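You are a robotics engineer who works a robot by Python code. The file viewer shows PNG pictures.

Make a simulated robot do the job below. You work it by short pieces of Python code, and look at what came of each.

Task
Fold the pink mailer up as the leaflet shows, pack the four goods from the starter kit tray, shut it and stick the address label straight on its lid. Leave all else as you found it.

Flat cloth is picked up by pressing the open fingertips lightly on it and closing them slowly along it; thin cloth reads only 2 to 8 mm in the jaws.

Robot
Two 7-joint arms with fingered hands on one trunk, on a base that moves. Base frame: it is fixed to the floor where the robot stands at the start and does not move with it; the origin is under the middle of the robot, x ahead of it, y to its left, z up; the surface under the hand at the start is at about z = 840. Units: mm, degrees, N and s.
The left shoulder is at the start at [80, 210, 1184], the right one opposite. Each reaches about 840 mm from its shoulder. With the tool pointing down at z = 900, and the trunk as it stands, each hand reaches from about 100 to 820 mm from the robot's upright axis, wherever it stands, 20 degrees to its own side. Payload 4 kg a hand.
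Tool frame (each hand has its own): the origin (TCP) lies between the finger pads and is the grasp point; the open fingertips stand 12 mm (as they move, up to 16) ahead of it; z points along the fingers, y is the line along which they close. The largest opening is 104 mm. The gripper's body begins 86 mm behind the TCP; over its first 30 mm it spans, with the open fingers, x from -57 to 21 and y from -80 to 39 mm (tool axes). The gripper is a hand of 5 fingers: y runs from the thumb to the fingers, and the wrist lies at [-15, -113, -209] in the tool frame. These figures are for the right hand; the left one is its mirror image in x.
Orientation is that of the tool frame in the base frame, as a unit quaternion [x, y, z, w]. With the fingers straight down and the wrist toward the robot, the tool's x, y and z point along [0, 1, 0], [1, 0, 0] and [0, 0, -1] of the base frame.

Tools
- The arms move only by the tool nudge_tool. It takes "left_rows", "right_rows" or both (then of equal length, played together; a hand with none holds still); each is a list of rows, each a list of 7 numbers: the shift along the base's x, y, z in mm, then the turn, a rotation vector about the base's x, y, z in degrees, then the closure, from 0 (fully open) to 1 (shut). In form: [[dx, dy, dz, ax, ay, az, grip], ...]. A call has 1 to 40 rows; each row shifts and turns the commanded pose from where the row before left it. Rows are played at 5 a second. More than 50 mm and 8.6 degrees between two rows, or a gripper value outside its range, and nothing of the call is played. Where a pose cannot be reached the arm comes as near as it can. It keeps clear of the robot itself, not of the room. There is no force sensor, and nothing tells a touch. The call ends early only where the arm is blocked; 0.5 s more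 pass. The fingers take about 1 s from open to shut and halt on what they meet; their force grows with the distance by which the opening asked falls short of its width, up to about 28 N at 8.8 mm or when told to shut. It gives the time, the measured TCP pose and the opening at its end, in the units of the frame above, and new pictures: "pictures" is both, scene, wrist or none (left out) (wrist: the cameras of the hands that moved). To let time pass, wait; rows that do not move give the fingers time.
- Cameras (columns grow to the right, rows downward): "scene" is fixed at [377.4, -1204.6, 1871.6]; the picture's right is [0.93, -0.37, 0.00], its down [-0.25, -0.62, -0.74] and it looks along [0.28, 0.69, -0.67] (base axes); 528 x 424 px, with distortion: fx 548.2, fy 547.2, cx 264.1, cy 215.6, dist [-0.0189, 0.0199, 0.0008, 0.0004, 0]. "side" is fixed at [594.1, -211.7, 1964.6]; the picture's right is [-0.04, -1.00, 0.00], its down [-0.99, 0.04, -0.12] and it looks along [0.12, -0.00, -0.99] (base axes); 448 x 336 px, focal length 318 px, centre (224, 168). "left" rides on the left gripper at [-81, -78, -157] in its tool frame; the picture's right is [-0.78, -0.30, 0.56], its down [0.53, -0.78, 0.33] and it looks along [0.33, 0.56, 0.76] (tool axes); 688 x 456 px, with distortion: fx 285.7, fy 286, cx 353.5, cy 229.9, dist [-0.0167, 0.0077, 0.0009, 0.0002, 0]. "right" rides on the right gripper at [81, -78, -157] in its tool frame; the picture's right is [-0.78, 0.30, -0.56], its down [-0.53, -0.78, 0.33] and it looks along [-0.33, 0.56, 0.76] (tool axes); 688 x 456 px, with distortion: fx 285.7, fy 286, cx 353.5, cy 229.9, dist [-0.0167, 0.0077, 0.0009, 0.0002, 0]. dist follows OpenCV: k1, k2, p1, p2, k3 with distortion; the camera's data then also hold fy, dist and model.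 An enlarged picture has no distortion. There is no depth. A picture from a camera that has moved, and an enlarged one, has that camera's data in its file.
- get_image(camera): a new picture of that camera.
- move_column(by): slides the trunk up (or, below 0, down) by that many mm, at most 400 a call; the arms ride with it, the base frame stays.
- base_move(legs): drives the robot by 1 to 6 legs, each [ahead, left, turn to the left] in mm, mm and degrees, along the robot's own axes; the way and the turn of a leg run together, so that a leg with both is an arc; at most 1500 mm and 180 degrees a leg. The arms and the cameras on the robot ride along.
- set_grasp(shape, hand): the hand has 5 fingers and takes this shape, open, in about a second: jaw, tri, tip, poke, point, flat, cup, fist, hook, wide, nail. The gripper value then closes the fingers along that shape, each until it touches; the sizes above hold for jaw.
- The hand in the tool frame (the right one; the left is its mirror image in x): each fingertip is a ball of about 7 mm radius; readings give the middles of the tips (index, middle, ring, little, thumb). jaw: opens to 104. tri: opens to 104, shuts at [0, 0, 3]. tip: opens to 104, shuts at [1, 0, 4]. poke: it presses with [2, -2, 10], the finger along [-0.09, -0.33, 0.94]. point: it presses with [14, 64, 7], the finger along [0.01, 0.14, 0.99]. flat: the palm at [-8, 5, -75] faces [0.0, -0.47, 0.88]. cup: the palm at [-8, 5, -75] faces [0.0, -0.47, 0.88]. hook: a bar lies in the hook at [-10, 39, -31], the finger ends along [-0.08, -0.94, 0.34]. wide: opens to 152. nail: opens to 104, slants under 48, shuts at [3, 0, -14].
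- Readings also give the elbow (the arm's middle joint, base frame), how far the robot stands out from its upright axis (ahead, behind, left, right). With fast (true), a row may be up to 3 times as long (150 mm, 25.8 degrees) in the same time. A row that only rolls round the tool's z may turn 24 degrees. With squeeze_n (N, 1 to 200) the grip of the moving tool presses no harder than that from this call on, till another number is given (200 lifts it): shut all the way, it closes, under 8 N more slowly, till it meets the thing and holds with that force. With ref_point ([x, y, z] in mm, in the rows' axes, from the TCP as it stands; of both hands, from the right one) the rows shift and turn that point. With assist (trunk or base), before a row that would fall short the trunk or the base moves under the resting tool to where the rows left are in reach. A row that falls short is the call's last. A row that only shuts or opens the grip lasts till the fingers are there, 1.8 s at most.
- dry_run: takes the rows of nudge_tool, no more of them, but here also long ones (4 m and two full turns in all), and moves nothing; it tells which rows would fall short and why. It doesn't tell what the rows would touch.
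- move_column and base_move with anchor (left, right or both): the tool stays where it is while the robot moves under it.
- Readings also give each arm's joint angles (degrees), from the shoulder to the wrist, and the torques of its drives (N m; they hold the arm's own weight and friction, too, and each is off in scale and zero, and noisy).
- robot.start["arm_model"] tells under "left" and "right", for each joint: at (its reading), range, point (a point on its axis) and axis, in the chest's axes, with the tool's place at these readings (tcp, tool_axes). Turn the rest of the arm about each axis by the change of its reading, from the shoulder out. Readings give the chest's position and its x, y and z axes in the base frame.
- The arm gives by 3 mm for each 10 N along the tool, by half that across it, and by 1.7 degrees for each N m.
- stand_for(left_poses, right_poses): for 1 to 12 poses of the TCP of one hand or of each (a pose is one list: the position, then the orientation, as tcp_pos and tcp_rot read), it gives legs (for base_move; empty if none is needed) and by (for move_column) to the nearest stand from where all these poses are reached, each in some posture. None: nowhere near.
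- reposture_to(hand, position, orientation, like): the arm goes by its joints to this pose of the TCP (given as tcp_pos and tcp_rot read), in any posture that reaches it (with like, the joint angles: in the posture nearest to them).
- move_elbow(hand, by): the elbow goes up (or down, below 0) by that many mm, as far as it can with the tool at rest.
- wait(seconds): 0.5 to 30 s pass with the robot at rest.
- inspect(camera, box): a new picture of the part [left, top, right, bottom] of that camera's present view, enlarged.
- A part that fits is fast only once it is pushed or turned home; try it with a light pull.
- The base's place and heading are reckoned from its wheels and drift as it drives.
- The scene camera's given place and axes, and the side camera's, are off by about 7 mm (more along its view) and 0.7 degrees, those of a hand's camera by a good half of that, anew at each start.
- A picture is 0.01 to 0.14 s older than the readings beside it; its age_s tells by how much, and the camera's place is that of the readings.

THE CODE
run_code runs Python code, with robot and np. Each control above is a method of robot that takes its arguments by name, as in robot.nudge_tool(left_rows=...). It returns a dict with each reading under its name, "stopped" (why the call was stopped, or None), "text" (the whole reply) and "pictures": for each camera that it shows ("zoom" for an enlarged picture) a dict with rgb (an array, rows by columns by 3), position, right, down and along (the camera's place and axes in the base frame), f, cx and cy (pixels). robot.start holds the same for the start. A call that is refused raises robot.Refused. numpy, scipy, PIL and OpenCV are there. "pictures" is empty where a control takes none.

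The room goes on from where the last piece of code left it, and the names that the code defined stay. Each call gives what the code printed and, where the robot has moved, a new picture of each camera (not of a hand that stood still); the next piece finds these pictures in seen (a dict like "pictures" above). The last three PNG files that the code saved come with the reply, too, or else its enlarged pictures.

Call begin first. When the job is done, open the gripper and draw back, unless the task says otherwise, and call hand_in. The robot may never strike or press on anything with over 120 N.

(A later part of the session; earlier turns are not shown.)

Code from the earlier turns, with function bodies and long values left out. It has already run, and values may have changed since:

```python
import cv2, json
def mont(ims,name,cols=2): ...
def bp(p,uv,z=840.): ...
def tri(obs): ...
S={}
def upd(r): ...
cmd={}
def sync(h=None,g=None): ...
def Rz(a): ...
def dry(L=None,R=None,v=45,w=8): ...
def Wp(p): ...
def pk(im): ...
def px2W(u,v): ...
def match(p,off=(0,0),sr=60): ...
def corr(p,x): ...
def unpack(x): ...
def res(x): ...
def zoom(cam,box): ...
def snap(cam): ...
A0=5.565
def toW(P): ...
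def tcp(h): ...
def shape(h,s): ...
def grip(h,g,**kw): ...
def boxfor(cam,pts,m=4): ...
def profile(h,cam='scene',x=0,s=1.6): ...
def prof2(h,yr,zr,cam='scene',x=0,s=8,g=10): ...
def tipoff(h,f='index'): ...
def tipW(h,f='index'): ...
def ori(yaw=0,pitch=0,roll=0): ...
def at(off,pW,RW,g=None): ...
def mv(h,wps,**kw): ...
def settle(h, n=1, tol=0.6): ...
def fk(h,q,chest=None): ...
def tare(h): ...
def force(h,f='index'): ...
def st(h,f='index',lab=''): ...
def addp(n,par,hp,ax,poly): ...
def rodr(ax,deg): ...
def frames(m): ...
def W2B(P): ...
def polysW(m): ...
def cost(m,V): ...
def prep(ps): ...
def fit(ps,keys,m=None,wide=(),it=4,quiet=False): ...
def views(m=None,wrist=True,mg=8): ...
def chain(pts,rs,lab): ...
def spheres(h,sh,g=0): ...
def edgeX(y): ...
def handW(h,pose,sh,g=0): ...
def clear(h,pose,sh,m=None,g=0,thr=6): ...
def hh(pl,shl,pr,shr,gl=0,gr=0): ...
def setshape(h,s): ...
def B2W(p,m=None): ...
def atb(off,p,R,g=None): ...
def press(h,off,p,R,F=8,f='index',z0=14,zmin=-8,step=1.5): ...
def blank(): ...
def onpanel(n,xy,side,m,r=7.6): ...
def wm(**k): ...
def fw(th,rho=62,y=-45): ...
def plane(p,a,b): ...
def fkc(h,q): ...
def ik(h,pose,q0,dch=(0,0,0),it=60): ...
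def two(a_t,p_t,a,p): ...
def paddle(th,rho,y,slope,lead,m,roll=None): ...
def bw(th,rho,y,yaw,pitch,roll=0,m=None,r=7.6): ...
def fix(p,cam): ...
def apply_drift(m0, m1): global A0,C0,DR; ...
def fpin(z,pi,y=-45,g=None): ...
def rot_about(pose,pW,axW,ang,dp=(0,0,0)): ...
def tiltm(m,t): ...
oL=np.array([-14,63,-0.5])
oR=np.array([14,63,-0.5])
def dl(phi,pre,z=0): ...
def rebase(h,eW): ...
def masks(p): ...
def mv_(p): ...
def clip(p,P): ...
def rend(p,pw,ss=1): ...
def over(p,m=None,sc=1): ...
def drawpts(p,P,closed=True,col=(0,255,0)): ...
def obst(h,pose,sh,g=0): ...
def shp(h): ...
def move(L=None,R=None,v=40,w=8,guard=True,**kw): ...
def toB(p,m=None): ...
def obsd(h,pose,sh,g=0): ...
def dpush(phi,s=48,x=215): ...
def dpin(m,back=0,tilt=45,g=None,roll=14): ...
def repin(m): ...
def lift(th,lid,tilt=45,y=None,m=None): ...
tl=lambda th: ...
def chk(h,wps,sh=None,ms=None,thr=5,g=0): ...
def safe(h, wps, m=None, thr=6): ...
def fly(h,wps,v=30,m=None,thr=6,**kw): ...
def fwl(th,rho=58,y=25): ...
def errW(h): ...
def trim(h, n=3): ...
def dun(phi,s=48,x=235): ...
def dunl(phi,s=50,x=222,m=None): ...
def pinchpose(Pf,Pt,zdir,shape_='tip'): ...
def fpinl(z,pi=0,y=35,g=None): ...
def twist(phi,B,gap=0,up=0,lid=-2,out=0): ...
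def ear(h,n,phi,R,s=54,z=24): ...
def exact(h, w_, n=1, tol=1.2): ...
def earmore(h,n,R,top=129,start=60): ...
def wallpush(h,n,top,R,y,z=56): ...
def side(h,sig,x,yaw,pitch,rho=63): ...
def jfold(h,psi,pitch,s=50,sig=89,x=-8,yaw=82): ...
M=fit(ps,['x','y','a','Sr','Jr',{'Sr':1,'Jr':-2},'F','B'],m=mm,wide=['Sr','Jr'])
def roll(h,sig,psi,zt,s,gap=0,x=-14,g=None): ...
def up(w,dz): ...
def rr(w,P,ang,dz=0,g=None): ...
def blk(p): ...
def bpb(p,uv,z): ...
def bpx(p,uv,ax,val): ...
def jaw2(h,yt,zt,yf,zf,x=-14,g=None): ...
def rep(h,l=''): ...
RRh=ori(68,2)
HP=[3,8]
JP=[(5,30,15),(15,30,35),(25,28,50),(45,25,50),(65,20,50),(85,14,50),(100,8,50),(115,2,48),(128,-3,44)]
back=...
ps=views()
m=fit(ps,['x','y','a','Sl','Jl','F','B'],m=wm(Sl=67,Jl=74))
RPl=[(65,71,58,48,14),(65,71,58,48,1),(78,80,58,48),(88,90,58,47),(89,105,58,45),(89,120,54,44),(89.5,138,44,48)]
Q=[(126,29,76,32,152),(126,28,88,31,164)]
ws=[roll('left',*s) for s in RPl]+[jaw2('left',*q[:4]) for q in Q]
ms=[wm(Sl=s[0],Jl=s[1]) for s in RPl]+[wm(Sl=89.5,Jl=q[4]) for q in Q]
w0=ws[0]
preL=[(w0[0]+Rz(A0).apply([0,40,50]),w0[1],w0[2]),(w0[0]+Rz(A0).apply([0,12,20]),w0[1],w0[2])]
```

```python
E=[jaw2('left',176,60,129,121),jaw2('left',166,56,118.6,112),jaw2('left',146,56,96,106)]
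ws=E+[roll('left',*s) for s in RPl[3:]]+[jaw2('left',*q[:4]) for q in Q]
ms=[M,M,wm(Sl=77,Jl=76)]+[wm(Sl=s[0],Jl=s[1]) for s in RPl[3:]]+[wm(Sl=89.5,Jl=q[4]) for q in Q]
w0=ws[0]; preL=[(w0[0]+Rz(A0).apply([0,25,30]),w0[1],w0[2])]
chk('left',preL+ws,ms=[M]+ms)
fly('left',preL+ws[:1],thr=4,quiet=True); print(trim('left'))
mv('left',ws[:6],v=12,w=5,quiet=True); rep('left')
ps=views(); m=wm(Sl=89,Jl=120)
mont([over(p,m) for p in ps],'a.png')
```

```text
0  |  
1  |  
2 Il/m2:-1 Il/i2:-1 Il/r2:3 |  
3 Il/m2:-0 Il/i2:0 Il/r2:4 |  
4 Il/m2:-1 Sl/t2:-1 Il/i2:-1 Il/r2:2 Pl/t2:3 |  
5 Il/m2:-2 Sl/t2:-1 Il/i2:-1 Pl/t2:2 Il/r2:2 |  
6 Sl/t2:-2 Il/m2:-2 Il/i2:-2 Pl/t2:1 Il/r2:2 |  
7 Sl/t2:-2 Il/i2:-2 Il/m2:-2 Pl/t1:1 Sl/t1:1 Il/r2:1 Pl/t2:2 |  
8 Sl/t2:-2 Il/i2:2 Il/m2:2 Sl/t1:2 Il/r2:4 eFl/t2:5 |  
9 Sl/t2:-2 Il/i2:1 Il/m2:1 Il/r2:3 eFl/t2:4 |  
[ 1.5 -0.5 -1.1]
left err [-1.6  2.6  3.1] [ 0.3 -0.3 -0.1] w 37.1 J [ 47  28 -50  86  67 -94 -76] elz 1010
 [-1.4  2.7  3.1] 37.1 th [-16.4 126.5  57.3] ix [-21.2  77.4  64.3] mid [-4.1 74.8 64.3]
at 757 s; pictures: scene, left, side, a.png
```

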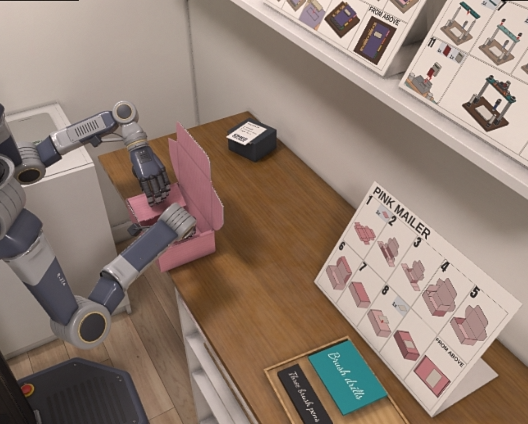

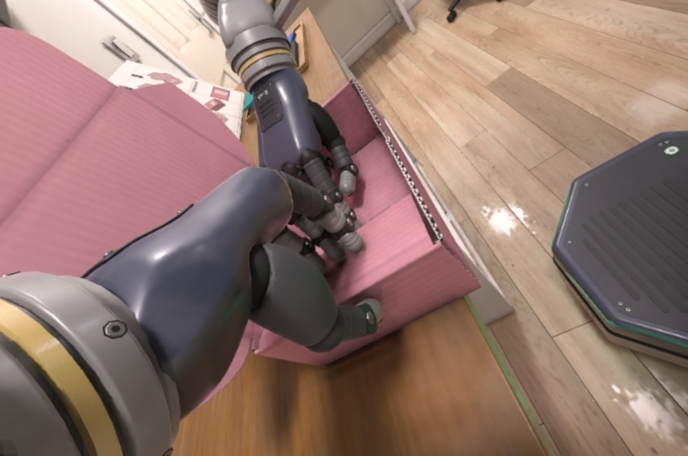

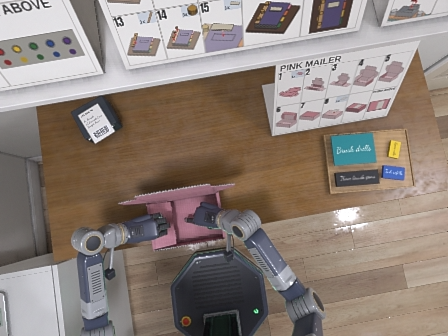

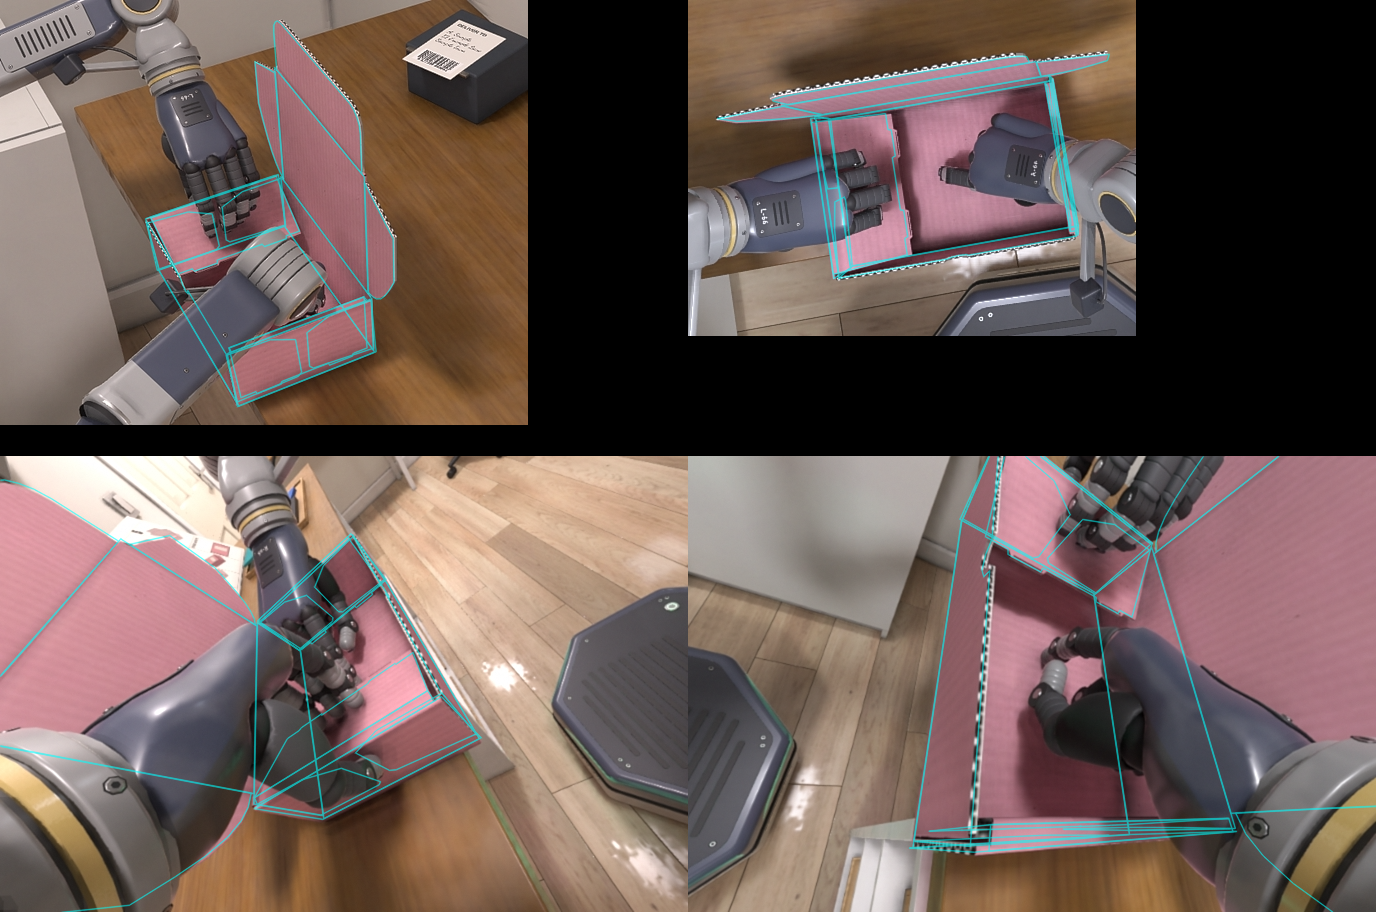

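```python
mv('left',[jaw2('left',129.5,55,75,62)],v=8,w=4,quiet=True); rep('left')
mv('left',[jaw2('left',129.5,42,72,46),jaw2('left',129,29,75,32)],v=10,w=4,quiet=True); rep('left')
BX=[250,20,450,160]
zs=[zoom('right',BX)['rgb']]
mv('left',[jaw2('left',126.5,28,88,31)],v=8,w=4,quiet=True); rep('left')
zs+=[zoom('right',BX)['rgb']]
mv('left',[jaw2('left',126.5,28,97,32)],v=8,w=4,quiet=True); rep('left')
zs+=[zoom('right',BX)['rgb'],zoom('left',[280,170,500,330])['rgb']]
mont(zs,'a.png')
```

```text
[-1.3  0.3  2.5] 40.5 th [-15.6 129.1  58.5] ix [-21.2  77.4  62.8] mid [-3.9 74.2 63.5]
left err [-2.7  1.4  3.2] [-0.3  0.2 -0.2] w 38.5 J [ 47  28 -54  84  62 -91 -76] elz 1011
 [-2.5  1.6  3.2] 38.5 th [-16.6 128.3  32.6] ix [-22.5  78.5  33.7] mid [-5.2 75.1 34.2]
left err [-2.3  3.5  1.6] [ 0.3  0.2 -0.2] w 31.9 J [ 48  27 -54  83  63 -92 -78] elz 1009
 [-2.   3.7  1.6] 31.9 th [-15.2 127.9  32. ] ix [-21.8  90.5  32.6] mid [-4.9 88.2 32.5]
left err [-1.5  1.5  2.4] [ 0.1 -0.2 -0.2] w 22.9 J [ 50  27 -53  82  66 -92 -81] elz 1012
 [-1.3  1.6  2.4] 22.9 th [-15.8 126.8  32.2] ix [-21.5  95.   33.6] mid [-4.3 94.6 34.7]
at 761 s; pictures: scene, left, side, a.png
```

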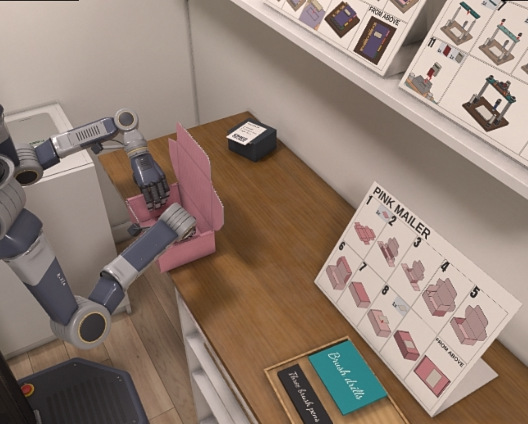

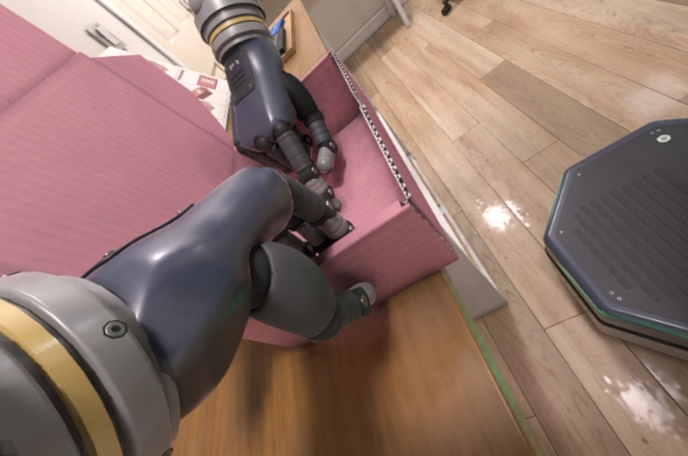

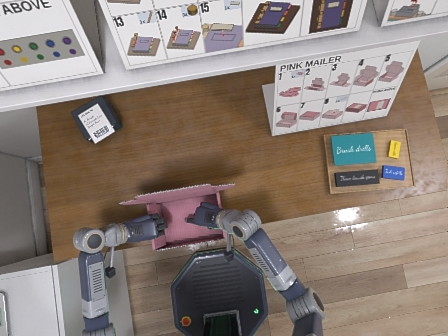

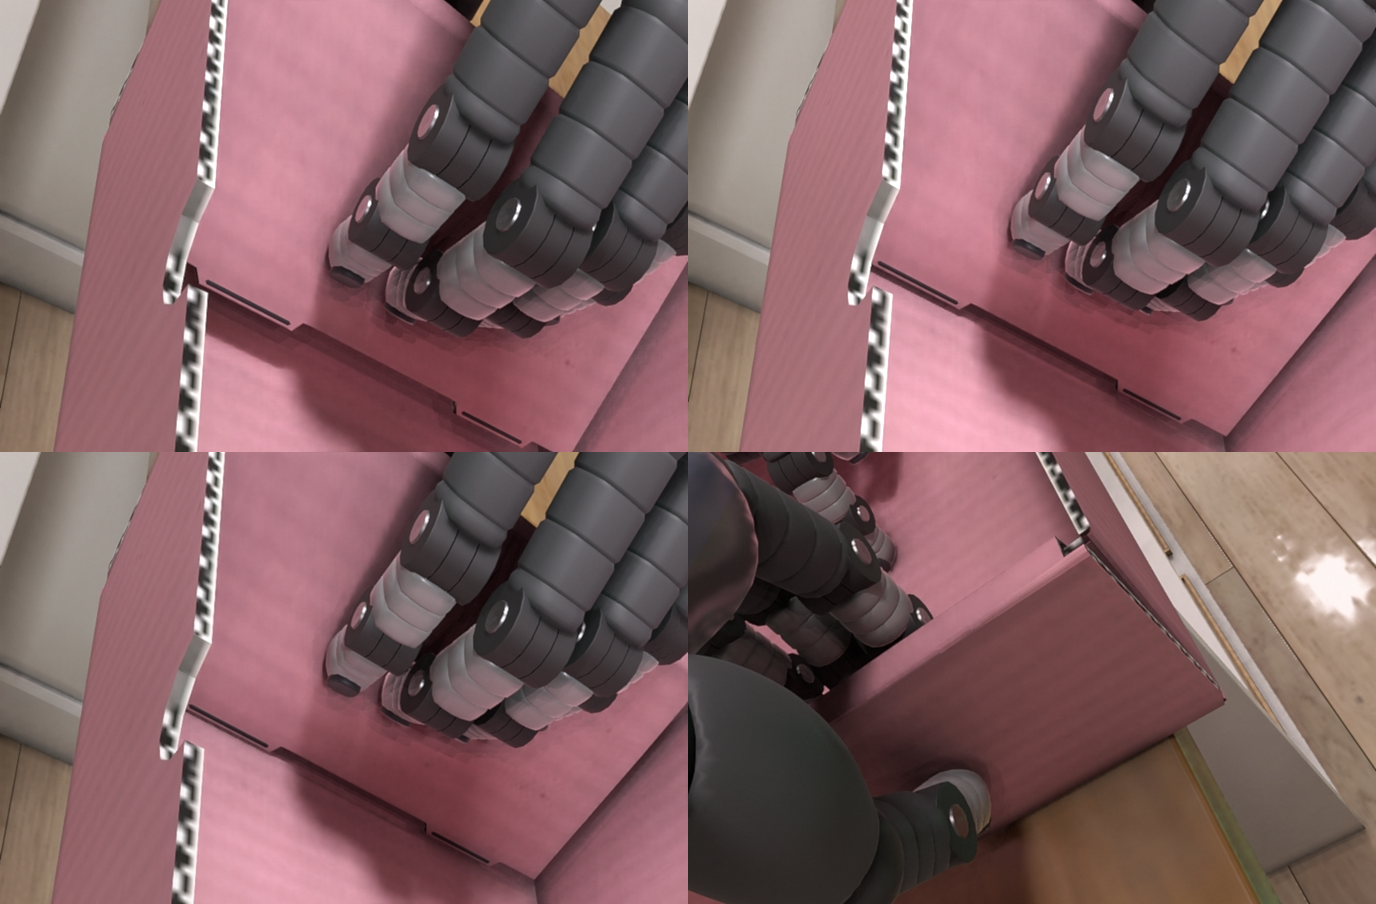

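```python
mv('left',[jaw2('left',126.5,29,98,33,g=0.93)],v=8,w=4,quiet=True); rep('left')
grip('left',1.0,squeeze_n=28); upd(robot.wait(seconds=0.6)); rep('left')
zs=[zoom('right',BX)['rgb']]
wa=(cmd['left'][0]+Rz(A0+M['a']).apply([0,3.5,0.5]),cmd['left'][1],1.0)
mv('left',[wa],v=6,quiet=True); rep('left')
zs+=[zoom('right',BX)['rgb']]
ax=Rz(A0+M['a']).apply([-1,0,0])
Pt=tcp('left')[0]+tcp('left')[1].apply(tipoff('left','thumb')+np.array([0,7,0]))
mv('left',[rr(wa,Pt,8,g=1.0)],v=6,w=2,quiet=True); rep('left')
zs+=[zoom('right',BX)['rgb'],zoom('left',[280,170,500,330])['rgb']]
mont(zs,'a.png')
```

```text
[-1.6  1.5  1.8] 20.9 th [-15.3 125.8  31.8] ix [-21.8  95.5  34. ] mid [-4.6 95.  35.3]
 [-2.   1.4  0.1] 20.3 th [-16.5 125.3  31.7] ix [-22.8  96.6  33.6] mid [-4.8 97.5 33.7]
left err [-2.6  0.5  1.5] [-0.1  0.1 -0.1] w 15.6 J [ 50  27 -52  82  66 -93 -81] elz 1009
 [-2.6  0.7  1.5] 15.6 th [-16.4 126.6  32.6] ix [-22.3 101.4  35.2] mid [ -5.2 101.4  35.3]
left err [-2.4  1.3  2.6] [ 0.1 -0.1 -0.4] w 9.8 J [ 51  26 -50  77  73 -94 -87] elz 1007
 [-2.3  1.5  2.6] 9.8 th [-17.5 124.3  34.4] ix [-23.9 106.3  37.2] mid [ -6.8 105.3  39. ]
at 766 s; pictures: scene, left, side, a.png
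```

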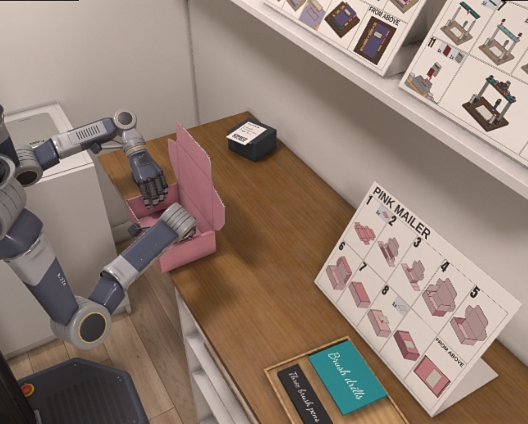

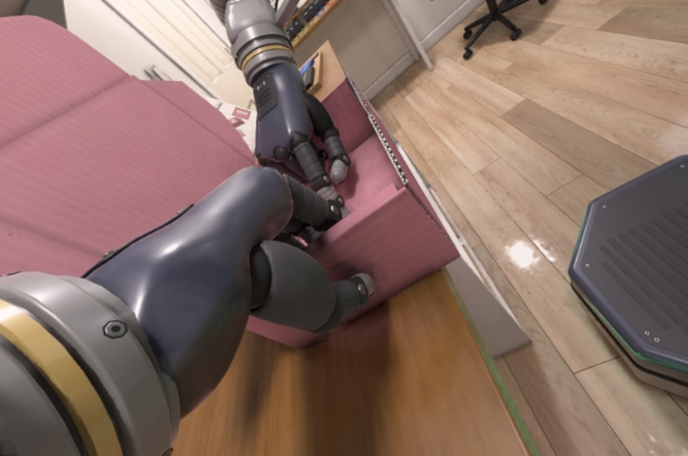

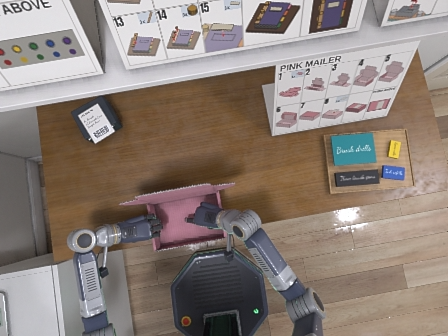

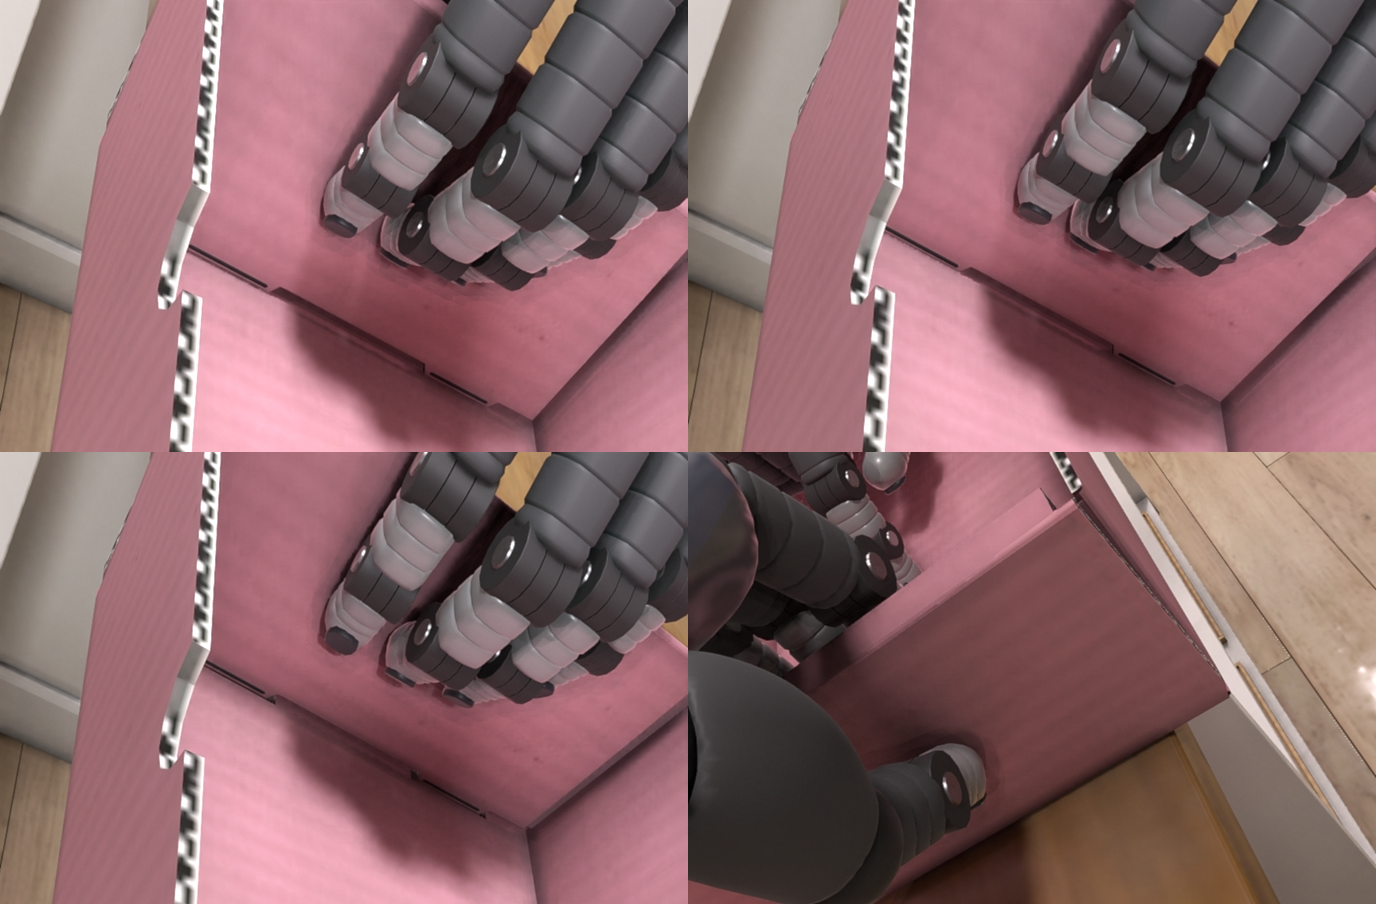

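```python
mv('left',[rr(wa,Pt,-3,dz=-1.5,g=1.0)],v=6,w=2,quiet=True); rep('left')
B2=[300,70,420,150]
zs=[zoom('right',B2)['rgb']]
grip('left',0.8); upd(robot.wait(seconds=0.5)); rep('left')
zs+=[zoom('right',B2)['rgb']]
grip('left',0.62); upd(robot.wait(seconds=0.5)); rep('left')
zs+=[zoom('right',B2)['rgb'],zoom('left',[280,170,500,330])['rgb']]
mont(zs,'a.png')
```

```text
left err [-1.4  0.3  2.8] [-0.3 -0.  -0.3] w 9.7 J [ 49  27 -53  83  64 -93 -79] elz 1008
 [-1.4  0.5  2.8] 9.7 th [-16.3 124.2  34.4] ix [-23.1 105.8  33.8] mid [ -5.6 103.8  34. ]
 [-1.4  1.   1. ] 21.7 th [-14.8 133.9  29.3] ix [-20.5  98.9  31.5] mid [-4.6 99.4 31.2]
 [-1.5  0.9  1. ] 40.3 th [-15.5 144.7  28.2] ix [-22.1  90.9  32. ] mid [-4.7 88.9 31.9]
at 771 s; pictures: scene, right, left, side, a.png
```

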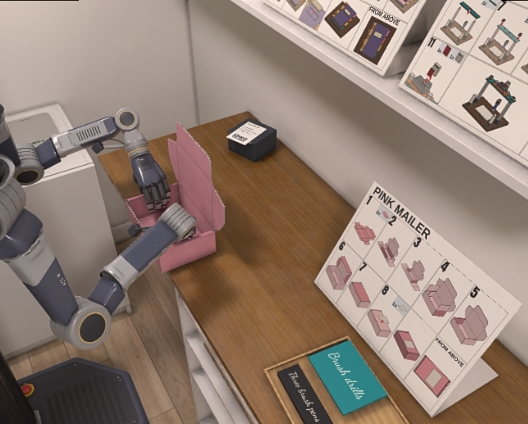

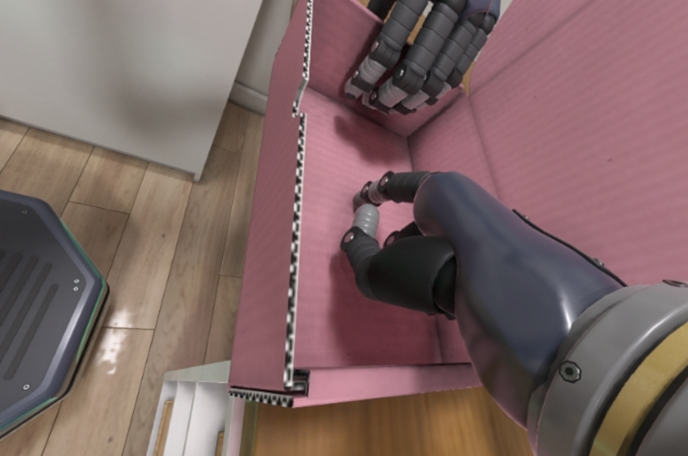

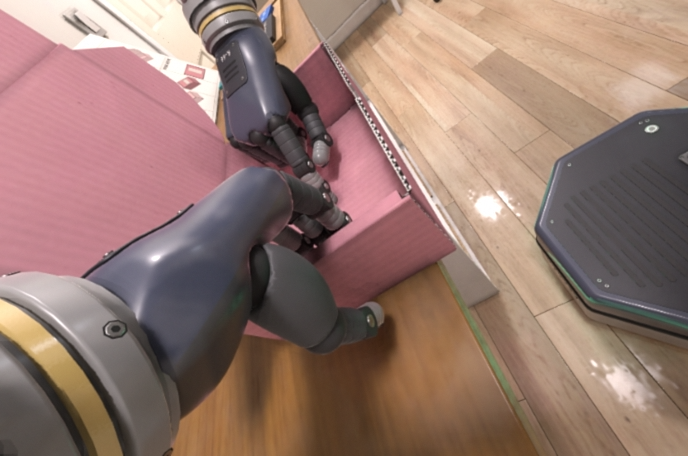

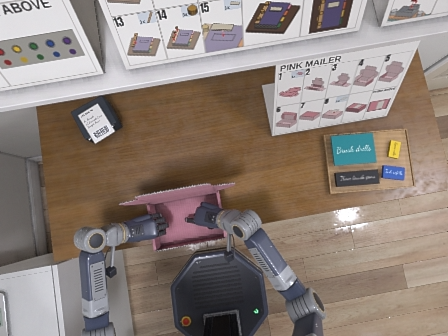

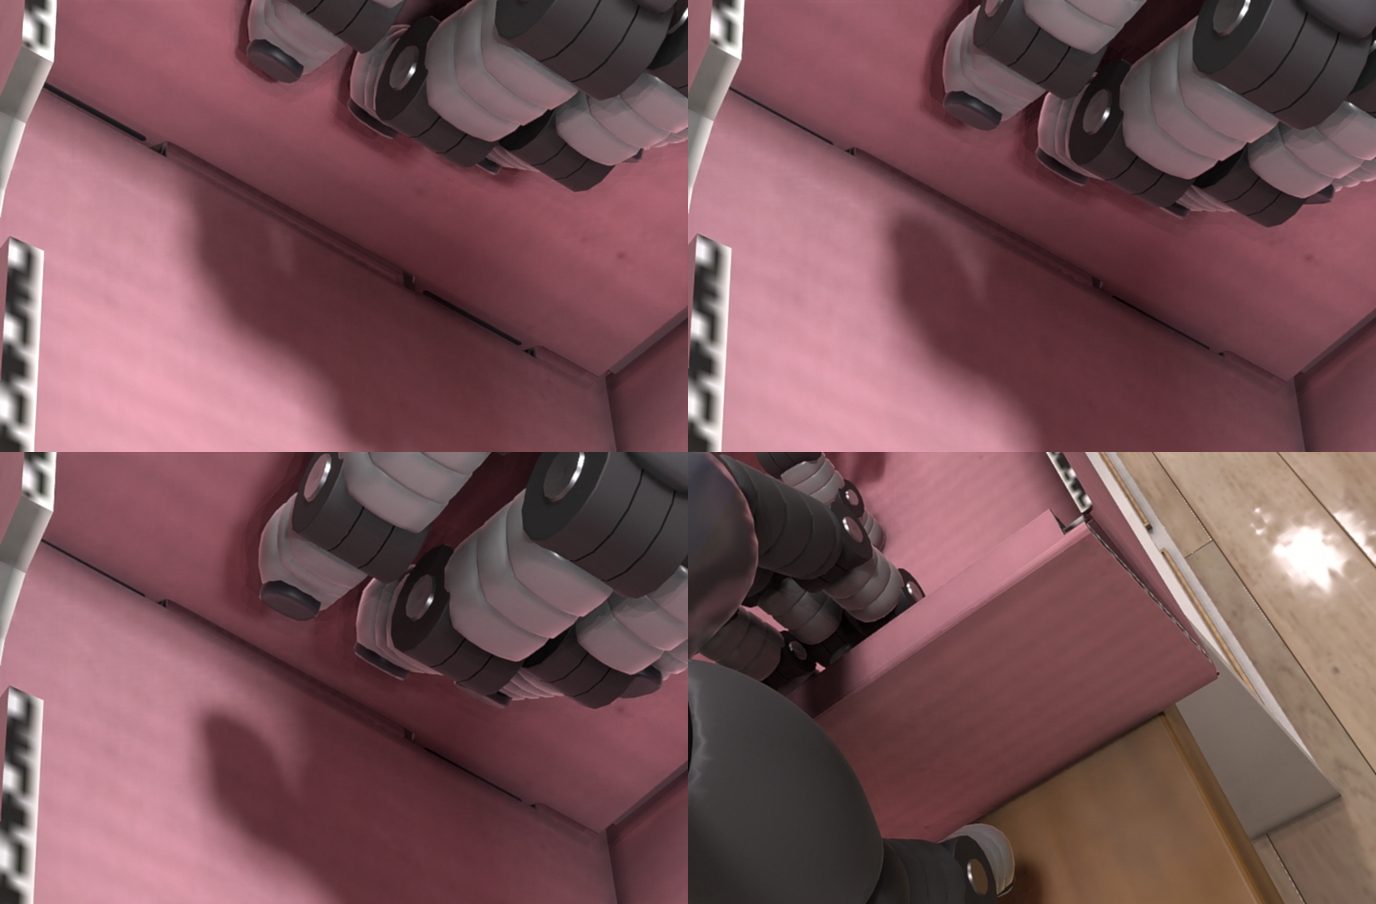

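```python
M.update(Sl=91,Jl=180)
mv('left',[up(cmd['left'],70)],v=25,quiet=True)
mv('left',[(cmd['left'][0]+Rz(A0).apply([-10,70,50]),cmd['left'][1],0.)],v=35,quiet=True)
mv('right',[atb(oR,[HP[0],HP[1],20],RRh)],v=15,quiet=True)
fly('right',[atb(oR,[HP[0],HP[1],110],RRh),atb(oR,[-10,-150,150],RRh)],thr=2,quiet=True)
ps=views()
m=fit(ps,['x','y','a','F','B','lid','T','Dl','Dr','Sl','Sr'])
mont([p['rgb'] for p in ps],'a.png')
zt=zoom('side',[315,120,425,203]); zs_=zoom('scene',[255,330,415,424])
mont([cv2.resize(zt['rgb'],None,fx=1.6,fy=1.6,interpolation=cv2.INTER_CUBIC),zs_['rgb']],'b.png')
```

```text
left err [-4.8  2.3  1.4] [-0.3 -0.  -0.3] w 40.3 J [ 48  33 -51  91  69 -99 -69] elz 1022
left err [-2.3 -0.5  2.3] [-0.3 -0.1 -0.3] w 102.2 J [  58   42  -53   92   80 -105  -69] elz 1054
right err [-0.4 -2.2  2.2] [-0.3 -0.2  0.2] w 96.1 J [ 32  23 -60  87  47 -70 -45] elz 1002
right err [ 1.4 -2.8  2. ] [-0.3 -0.2  0.2] w 96.1 J [ 52  35 -50 100  64 -98 -50] elz 1030
fit {'F': 88.2, 'B': 87.8, 'lid': -0.4, 'T': -1.5, 'eFl': 93, 'eBl': 89, 'Sl': 89.5, 'eFr': 90, 'eBr': 92.2, 'Dr': 0.2, 'Sr': 88.8, 'x': -88.3, 'y': 40.6, 'a': 3.0, 'Jl': 180, 'Jr': 180}
at 780 s; pictures: scene, right, left, side, a.png, b.png
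```

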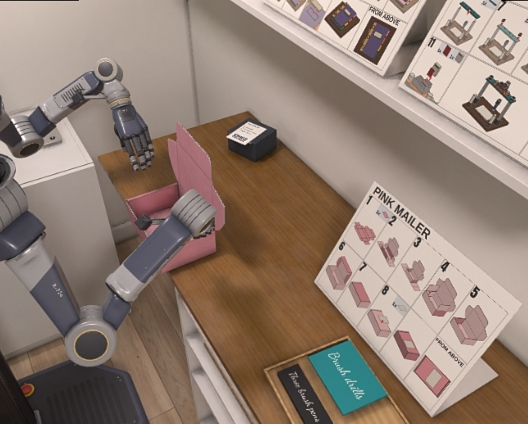

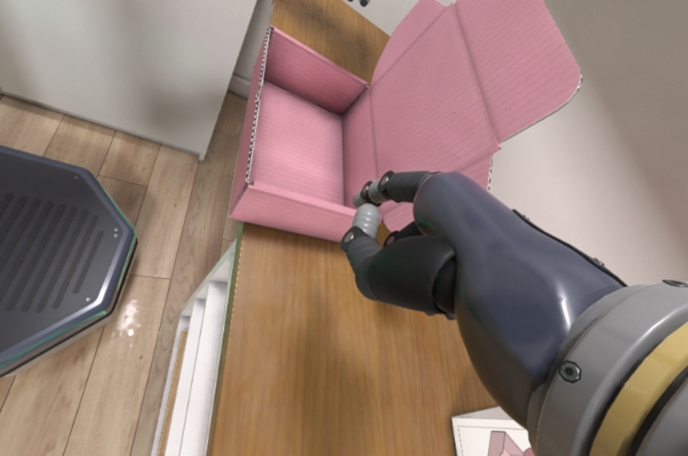

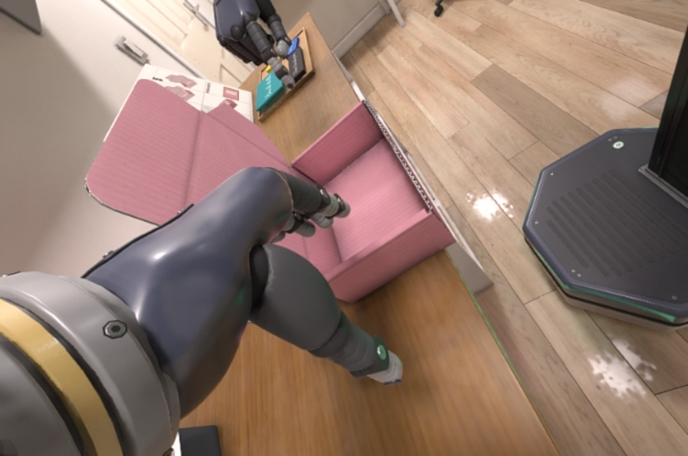

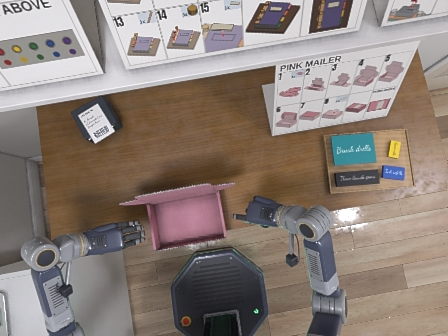

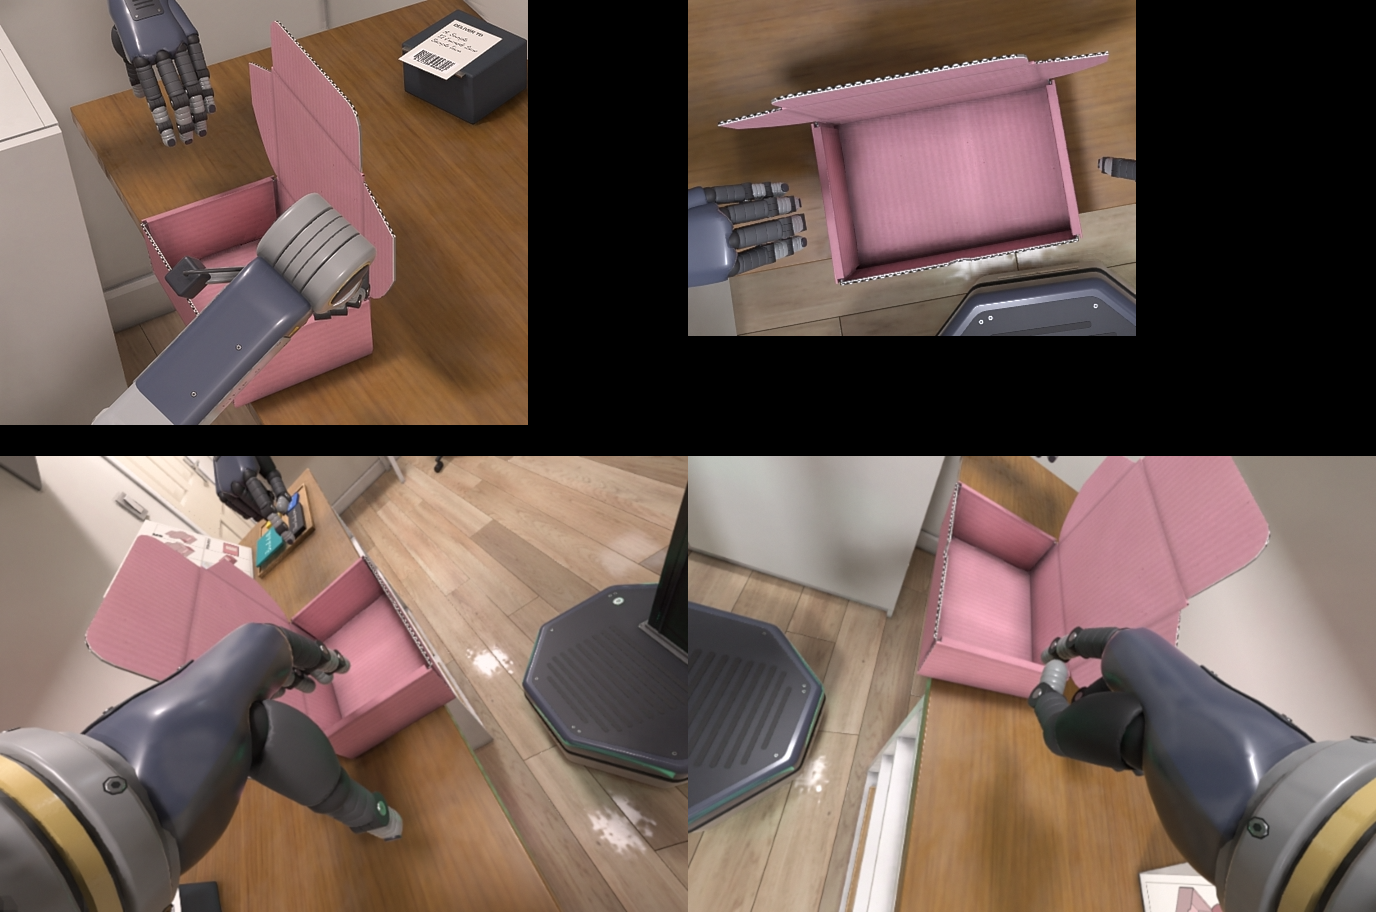

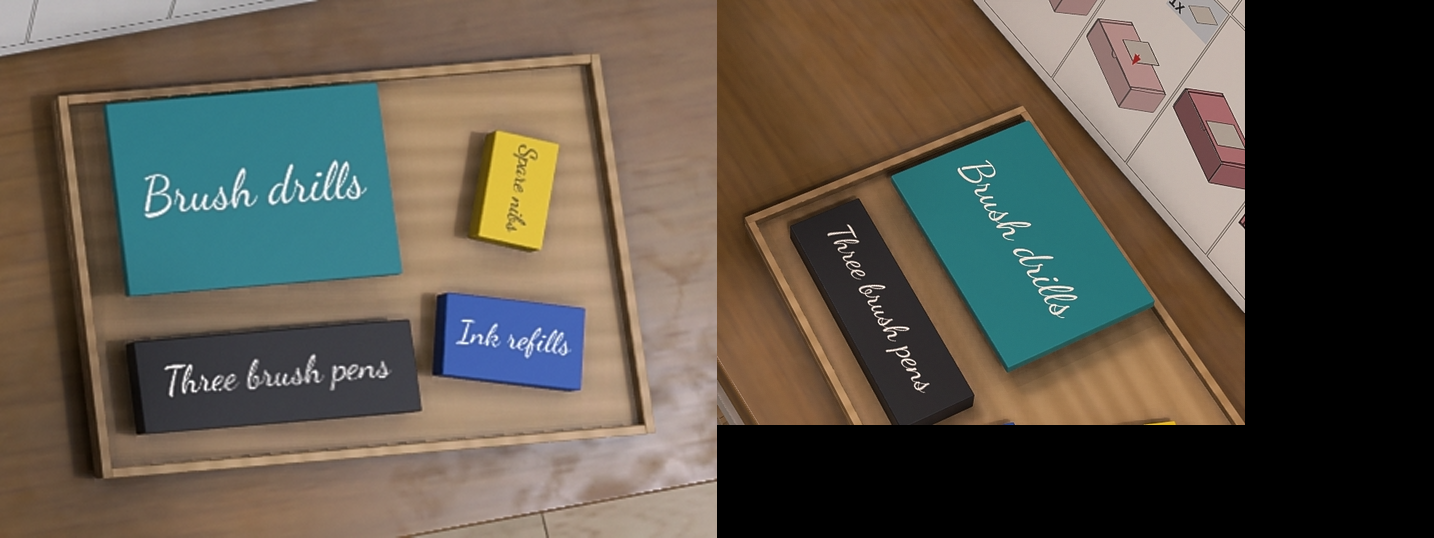

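```python
M.update({k:m[k] for k in ['x','y','a','F','B','lid']}); M.update(Sl=90,Sr=90,Dl=0,Dr=0,T=-1,eFl=90,eBl=90,eFr=90,eBr=90)
def T2(a,b): 
    r=tri([(zt,(a[0]/1.6,a[1]/1.6)),(zs_,(b[0]-717,b[1]))]) if False else None
print(S['robot x, y, heading'],S['stands out'],S['trunk travel left (down, up)'])
```

```text
[97.0, -183.2, 5.7] [508.0, 270.0, 447.0, 410.0] [-657.0, 183.0]
at 780 s; pictures: none, as the robot has not moved
```

```python
def T2(a,b):
    X,r=tri([(zt,(a[0]/1.6,a[1]/1.6)),(zs_,(b[0]-717,b[1]))]); return np.round(toW(X),1),r
for n,a,b in [('teal BL',(107,103),(1031,121)),('teal FL',(128,295),(893,173)),('teal FR',(401,273),(1008,361)),('teal BR',(376,84),(1154,302)),
              ('black BL',(135,342),(858,199)),('black FL',(145,434),(790,225)),('black BR',(409,320),(973,391)),('tray BL',(57,95),(1024,106)),('tray FL',(103,478),(745,217))]:
    print(n,*T2(a,b))
for n,a,z in [('trayBR',(598,54),18),('trayFR',(654,432),18),('y1',(495,131),22),('y2',(558,143),22),('y3',(540,250),22),('y4',(478,235),22),('b1',(446,293),25),('b2',(585,308),25),('b3',(581,390),25),('b4',(442,374),25)]:
    print(n,np.round(toW(bp(zt,(a[0]/1.6,a[1]/1.6),842+z)),1))
```

```text
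teal BL [ 134.8 -490.    27.9] [0.6 0.6]
teal FL [  30.7 -483.1   29.8] [1.3 1.3]
teal FR [  23.1 -628.9   32.4] [1. 1.]
teal BR [ 126.1 -636.2   28.3] [0.4 0.4]
black BL [   4.8 -485.2   21.6] [0.2 0.2]
black FL [ -44.1 -482.    22.3] [0.7 0.7]
black BR [  -2.4 -632.1   24.7] [0.5 0.5]
tray BL [ 145.2 -469.1   12.8] [0.5 0.5]
tray FL [ -64.4 -458.7   14. ] [0.6 0.6]
trayBR [ 128.3 -765.3   18. ]
trayFR [ -79.1 -754.8   18. ]
y1 [  92.8 -698.8   22. ]
y2 [  81.9 -731.5   22. ]
y3 [  25.5 -710.6   22. ]
y4 [  37.9 -678.8   22. ]
b1 [   8.9 -654.2   25. ]
b2 [  -8.7 -726.9   25. ]
b3 [ -51.8 -716.2   25. ]
b4 [ -33.7 -643.9   25. ]
at 780 s; pictures: none, as the robot has not moved
```

```python
W1=[jaw2('left',140,110,89,111),jaw2('left',140,45,89,46)]
chk('left',W1)
fly('left',W1[:1],quiet=True); print(trim('left'))
fly('left',W1[1:],thr=3,quiet=True); exact('left',W1[1])
grip('left',1.0,squeeze_n=8); upd(robot.wait(seconds=0.6)); rep('left')
def carry(h,w,m0,m1,dz=0):
    # hand pose that keeps its place relative to the box as the box goes from m0 to m1
    Q=Rz(m1['a']-m0['a']); p=Q.apply(toW(w[0])-[m0['x'],m0['y'],0])+[m1['x'],m1['y'],dz]
    return (Wp(p),Q*w[1],w[2])
m1=wm(x=-42,y=10,a=0)
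mv('left',[carry('left',cmd['left'],M,m1)],v=8,w=1,quiet=True); M.update(m1); rep('left')
grip('left',0.62); upd(robot.wait(seconds=0.4))
mv('left',[up(cmd['left'],70)],v=25,quiet=True)
mv('left',[(cmd['left'][0]+Rz(A0).apply([-40,90,60]),cmd['left'][1],0.)],v=35,quiet=True)
ps=views()
m=fit(ps,['x','y','a','F','B','lid'])
mont([over(p,m) for p in ps],'a.png')
```

```text
0  |  
1  |  
left err [-0.8 -3.2  1. ] [-0.2  0.2 -0.6] w 40.8 J [ 50  39 -59  93  71 -95 -62] elz 1042
[-1.  -2.   1.6]
left err [-1.1  3.9 -1.5] [ 0.2 -0.1  0. ] w 35.8 J [ 53  32 -62  86  65 -90 -72] elz 1023
 [ 0.2 -0.   0.3] 3.7 th [-14.8 126.4  45.4] ix [-19.7 104.4  44.9] mid [ -3.1 105.7  44.5]
 [ 1.3 -2.3 -0.2] 3.3 th [-12.8 123.2  44.7] ix [-18.4 104.4  44.7] mid [ -1.9 103.5  43.9]
Traceback (most recent call last):
  File "code116", line 12, in <module>
    grip('left',0.62); upd(robot.wait(seconds=0.4))
                           ~~~~~~~~~~^^^^^^^^^^^^^
Refused: 0.4 is not a number from 0.5 to 30
at 792 s; pictures: scene, left, side
```

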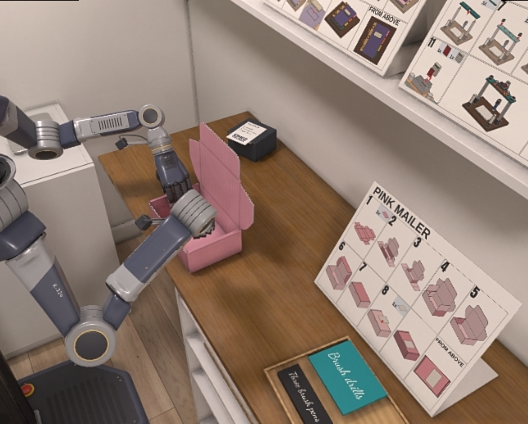

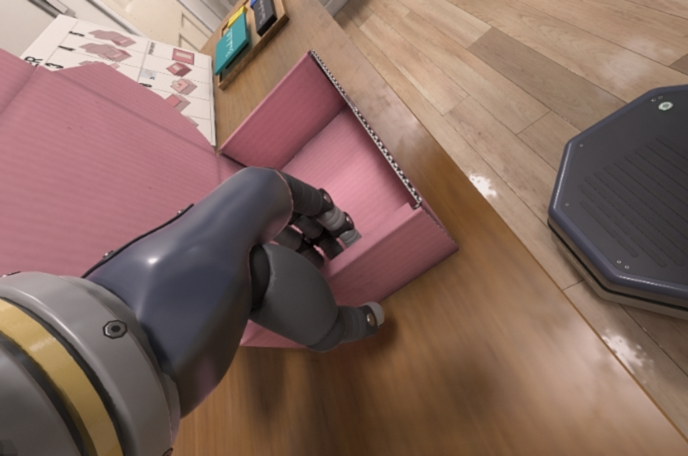

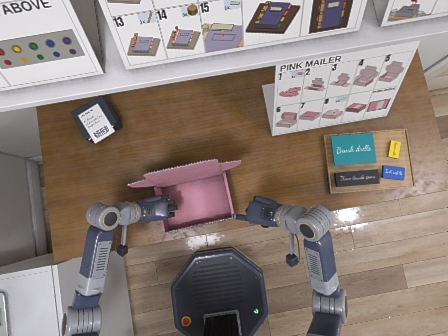

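```python
ps=views()
m=fit(ps,['x','y','a'],m=wm(x=-55,y=12,a=7),it=6); m=fit(ps,['x','y','a','F','B','lid'],m=m)
mont([over(p,m) for p in ps],'a.png')
M.update(m); rep('left'); print(clear('left',cmd['left'],'jaw',M,g=0.62,thr=15)); print(clear('right',cmd['right'],'point',M,thr=30))
```

```text
fit {'F': 88.2, 'B': 87.8, 'lid': -0.4, 'T': -1, 'eFl': 90, 'eBl': 90, 'Sl': 90, 'eFr': 90, 'eBr': 90, 'Sr': 90, 'x': -30.2, 'y': 8, 'a': 4.8, 'Jl': 180, 'Jr': 180}
fit {'F': 88.2, 'B': 87.8, 'lid': -0.6, 'T': -1, 'eFl': 90, 'eBl': 90, 'Sl': 90, 'eFr': 90, 'eBr': 90, 'Sr': 90, 'x': -30.2, 'y': 8, 'a': 4.8, 'Jl': 180, 'Jr': 180}
 [ 1.6 -1.8 -0.4] 37.3 th [-12.8 143.3  44.8] ix [-22.5  89.4  44.5] mid [-6.1 88.4 44.4]
Il/i2:11 Il/m2:12 Il/i1:13 Pl/i1:13 Il/r2:14 eFl/i2:14
at 792 s; pictures: a.png
```

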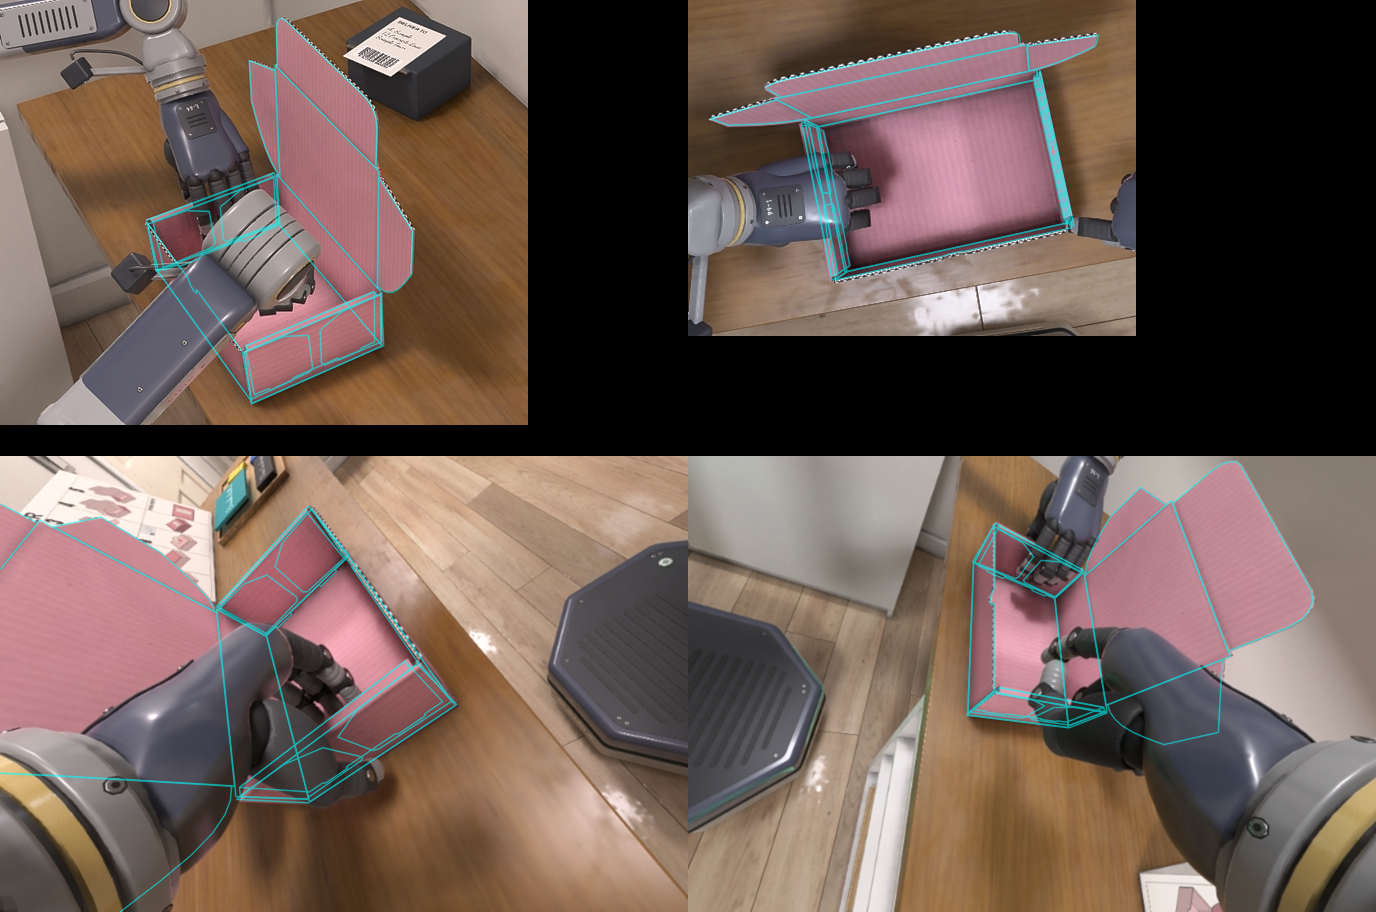

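```python
mv('left',[up(cmd['left'],70)],v=25,quiet=True)
fly('left',[(cmd['left'][0]+Rz(A0).apply([-40,70,60]),cmd['left'][1],0.),at(np.zeros(3),[-200,230,200],ori(-35,10),0.)],v=35,quiet=True)
fly('right',[at(np.zeros(3),[-130,-260,190],ori(30,10),0.)],v=35,quiet=True)
setshape('right','jaw')
def drive(ahead,left,turn=0):
    r=upd(robot.base_move(legs=[[ahead,left,turn]])); sync(); print('drive',S['robot x, y, heading'],S['stopped'],'chest',np.round(toW(np.array(S['chest position'])),0)); return r
drive(30,-350)
print(toW(cmd['right'][0]),toW(cmd['left'][0]))
```

```text
drive [163.5, -531.4, 5.3] None chest [-509. -352.  441.]
[ -99.81383716 -618.06066008  190.1       ] [-165.68734734 -127.8621894   198.6       ]
at 802 s; pictures: scene, right, left, side
```

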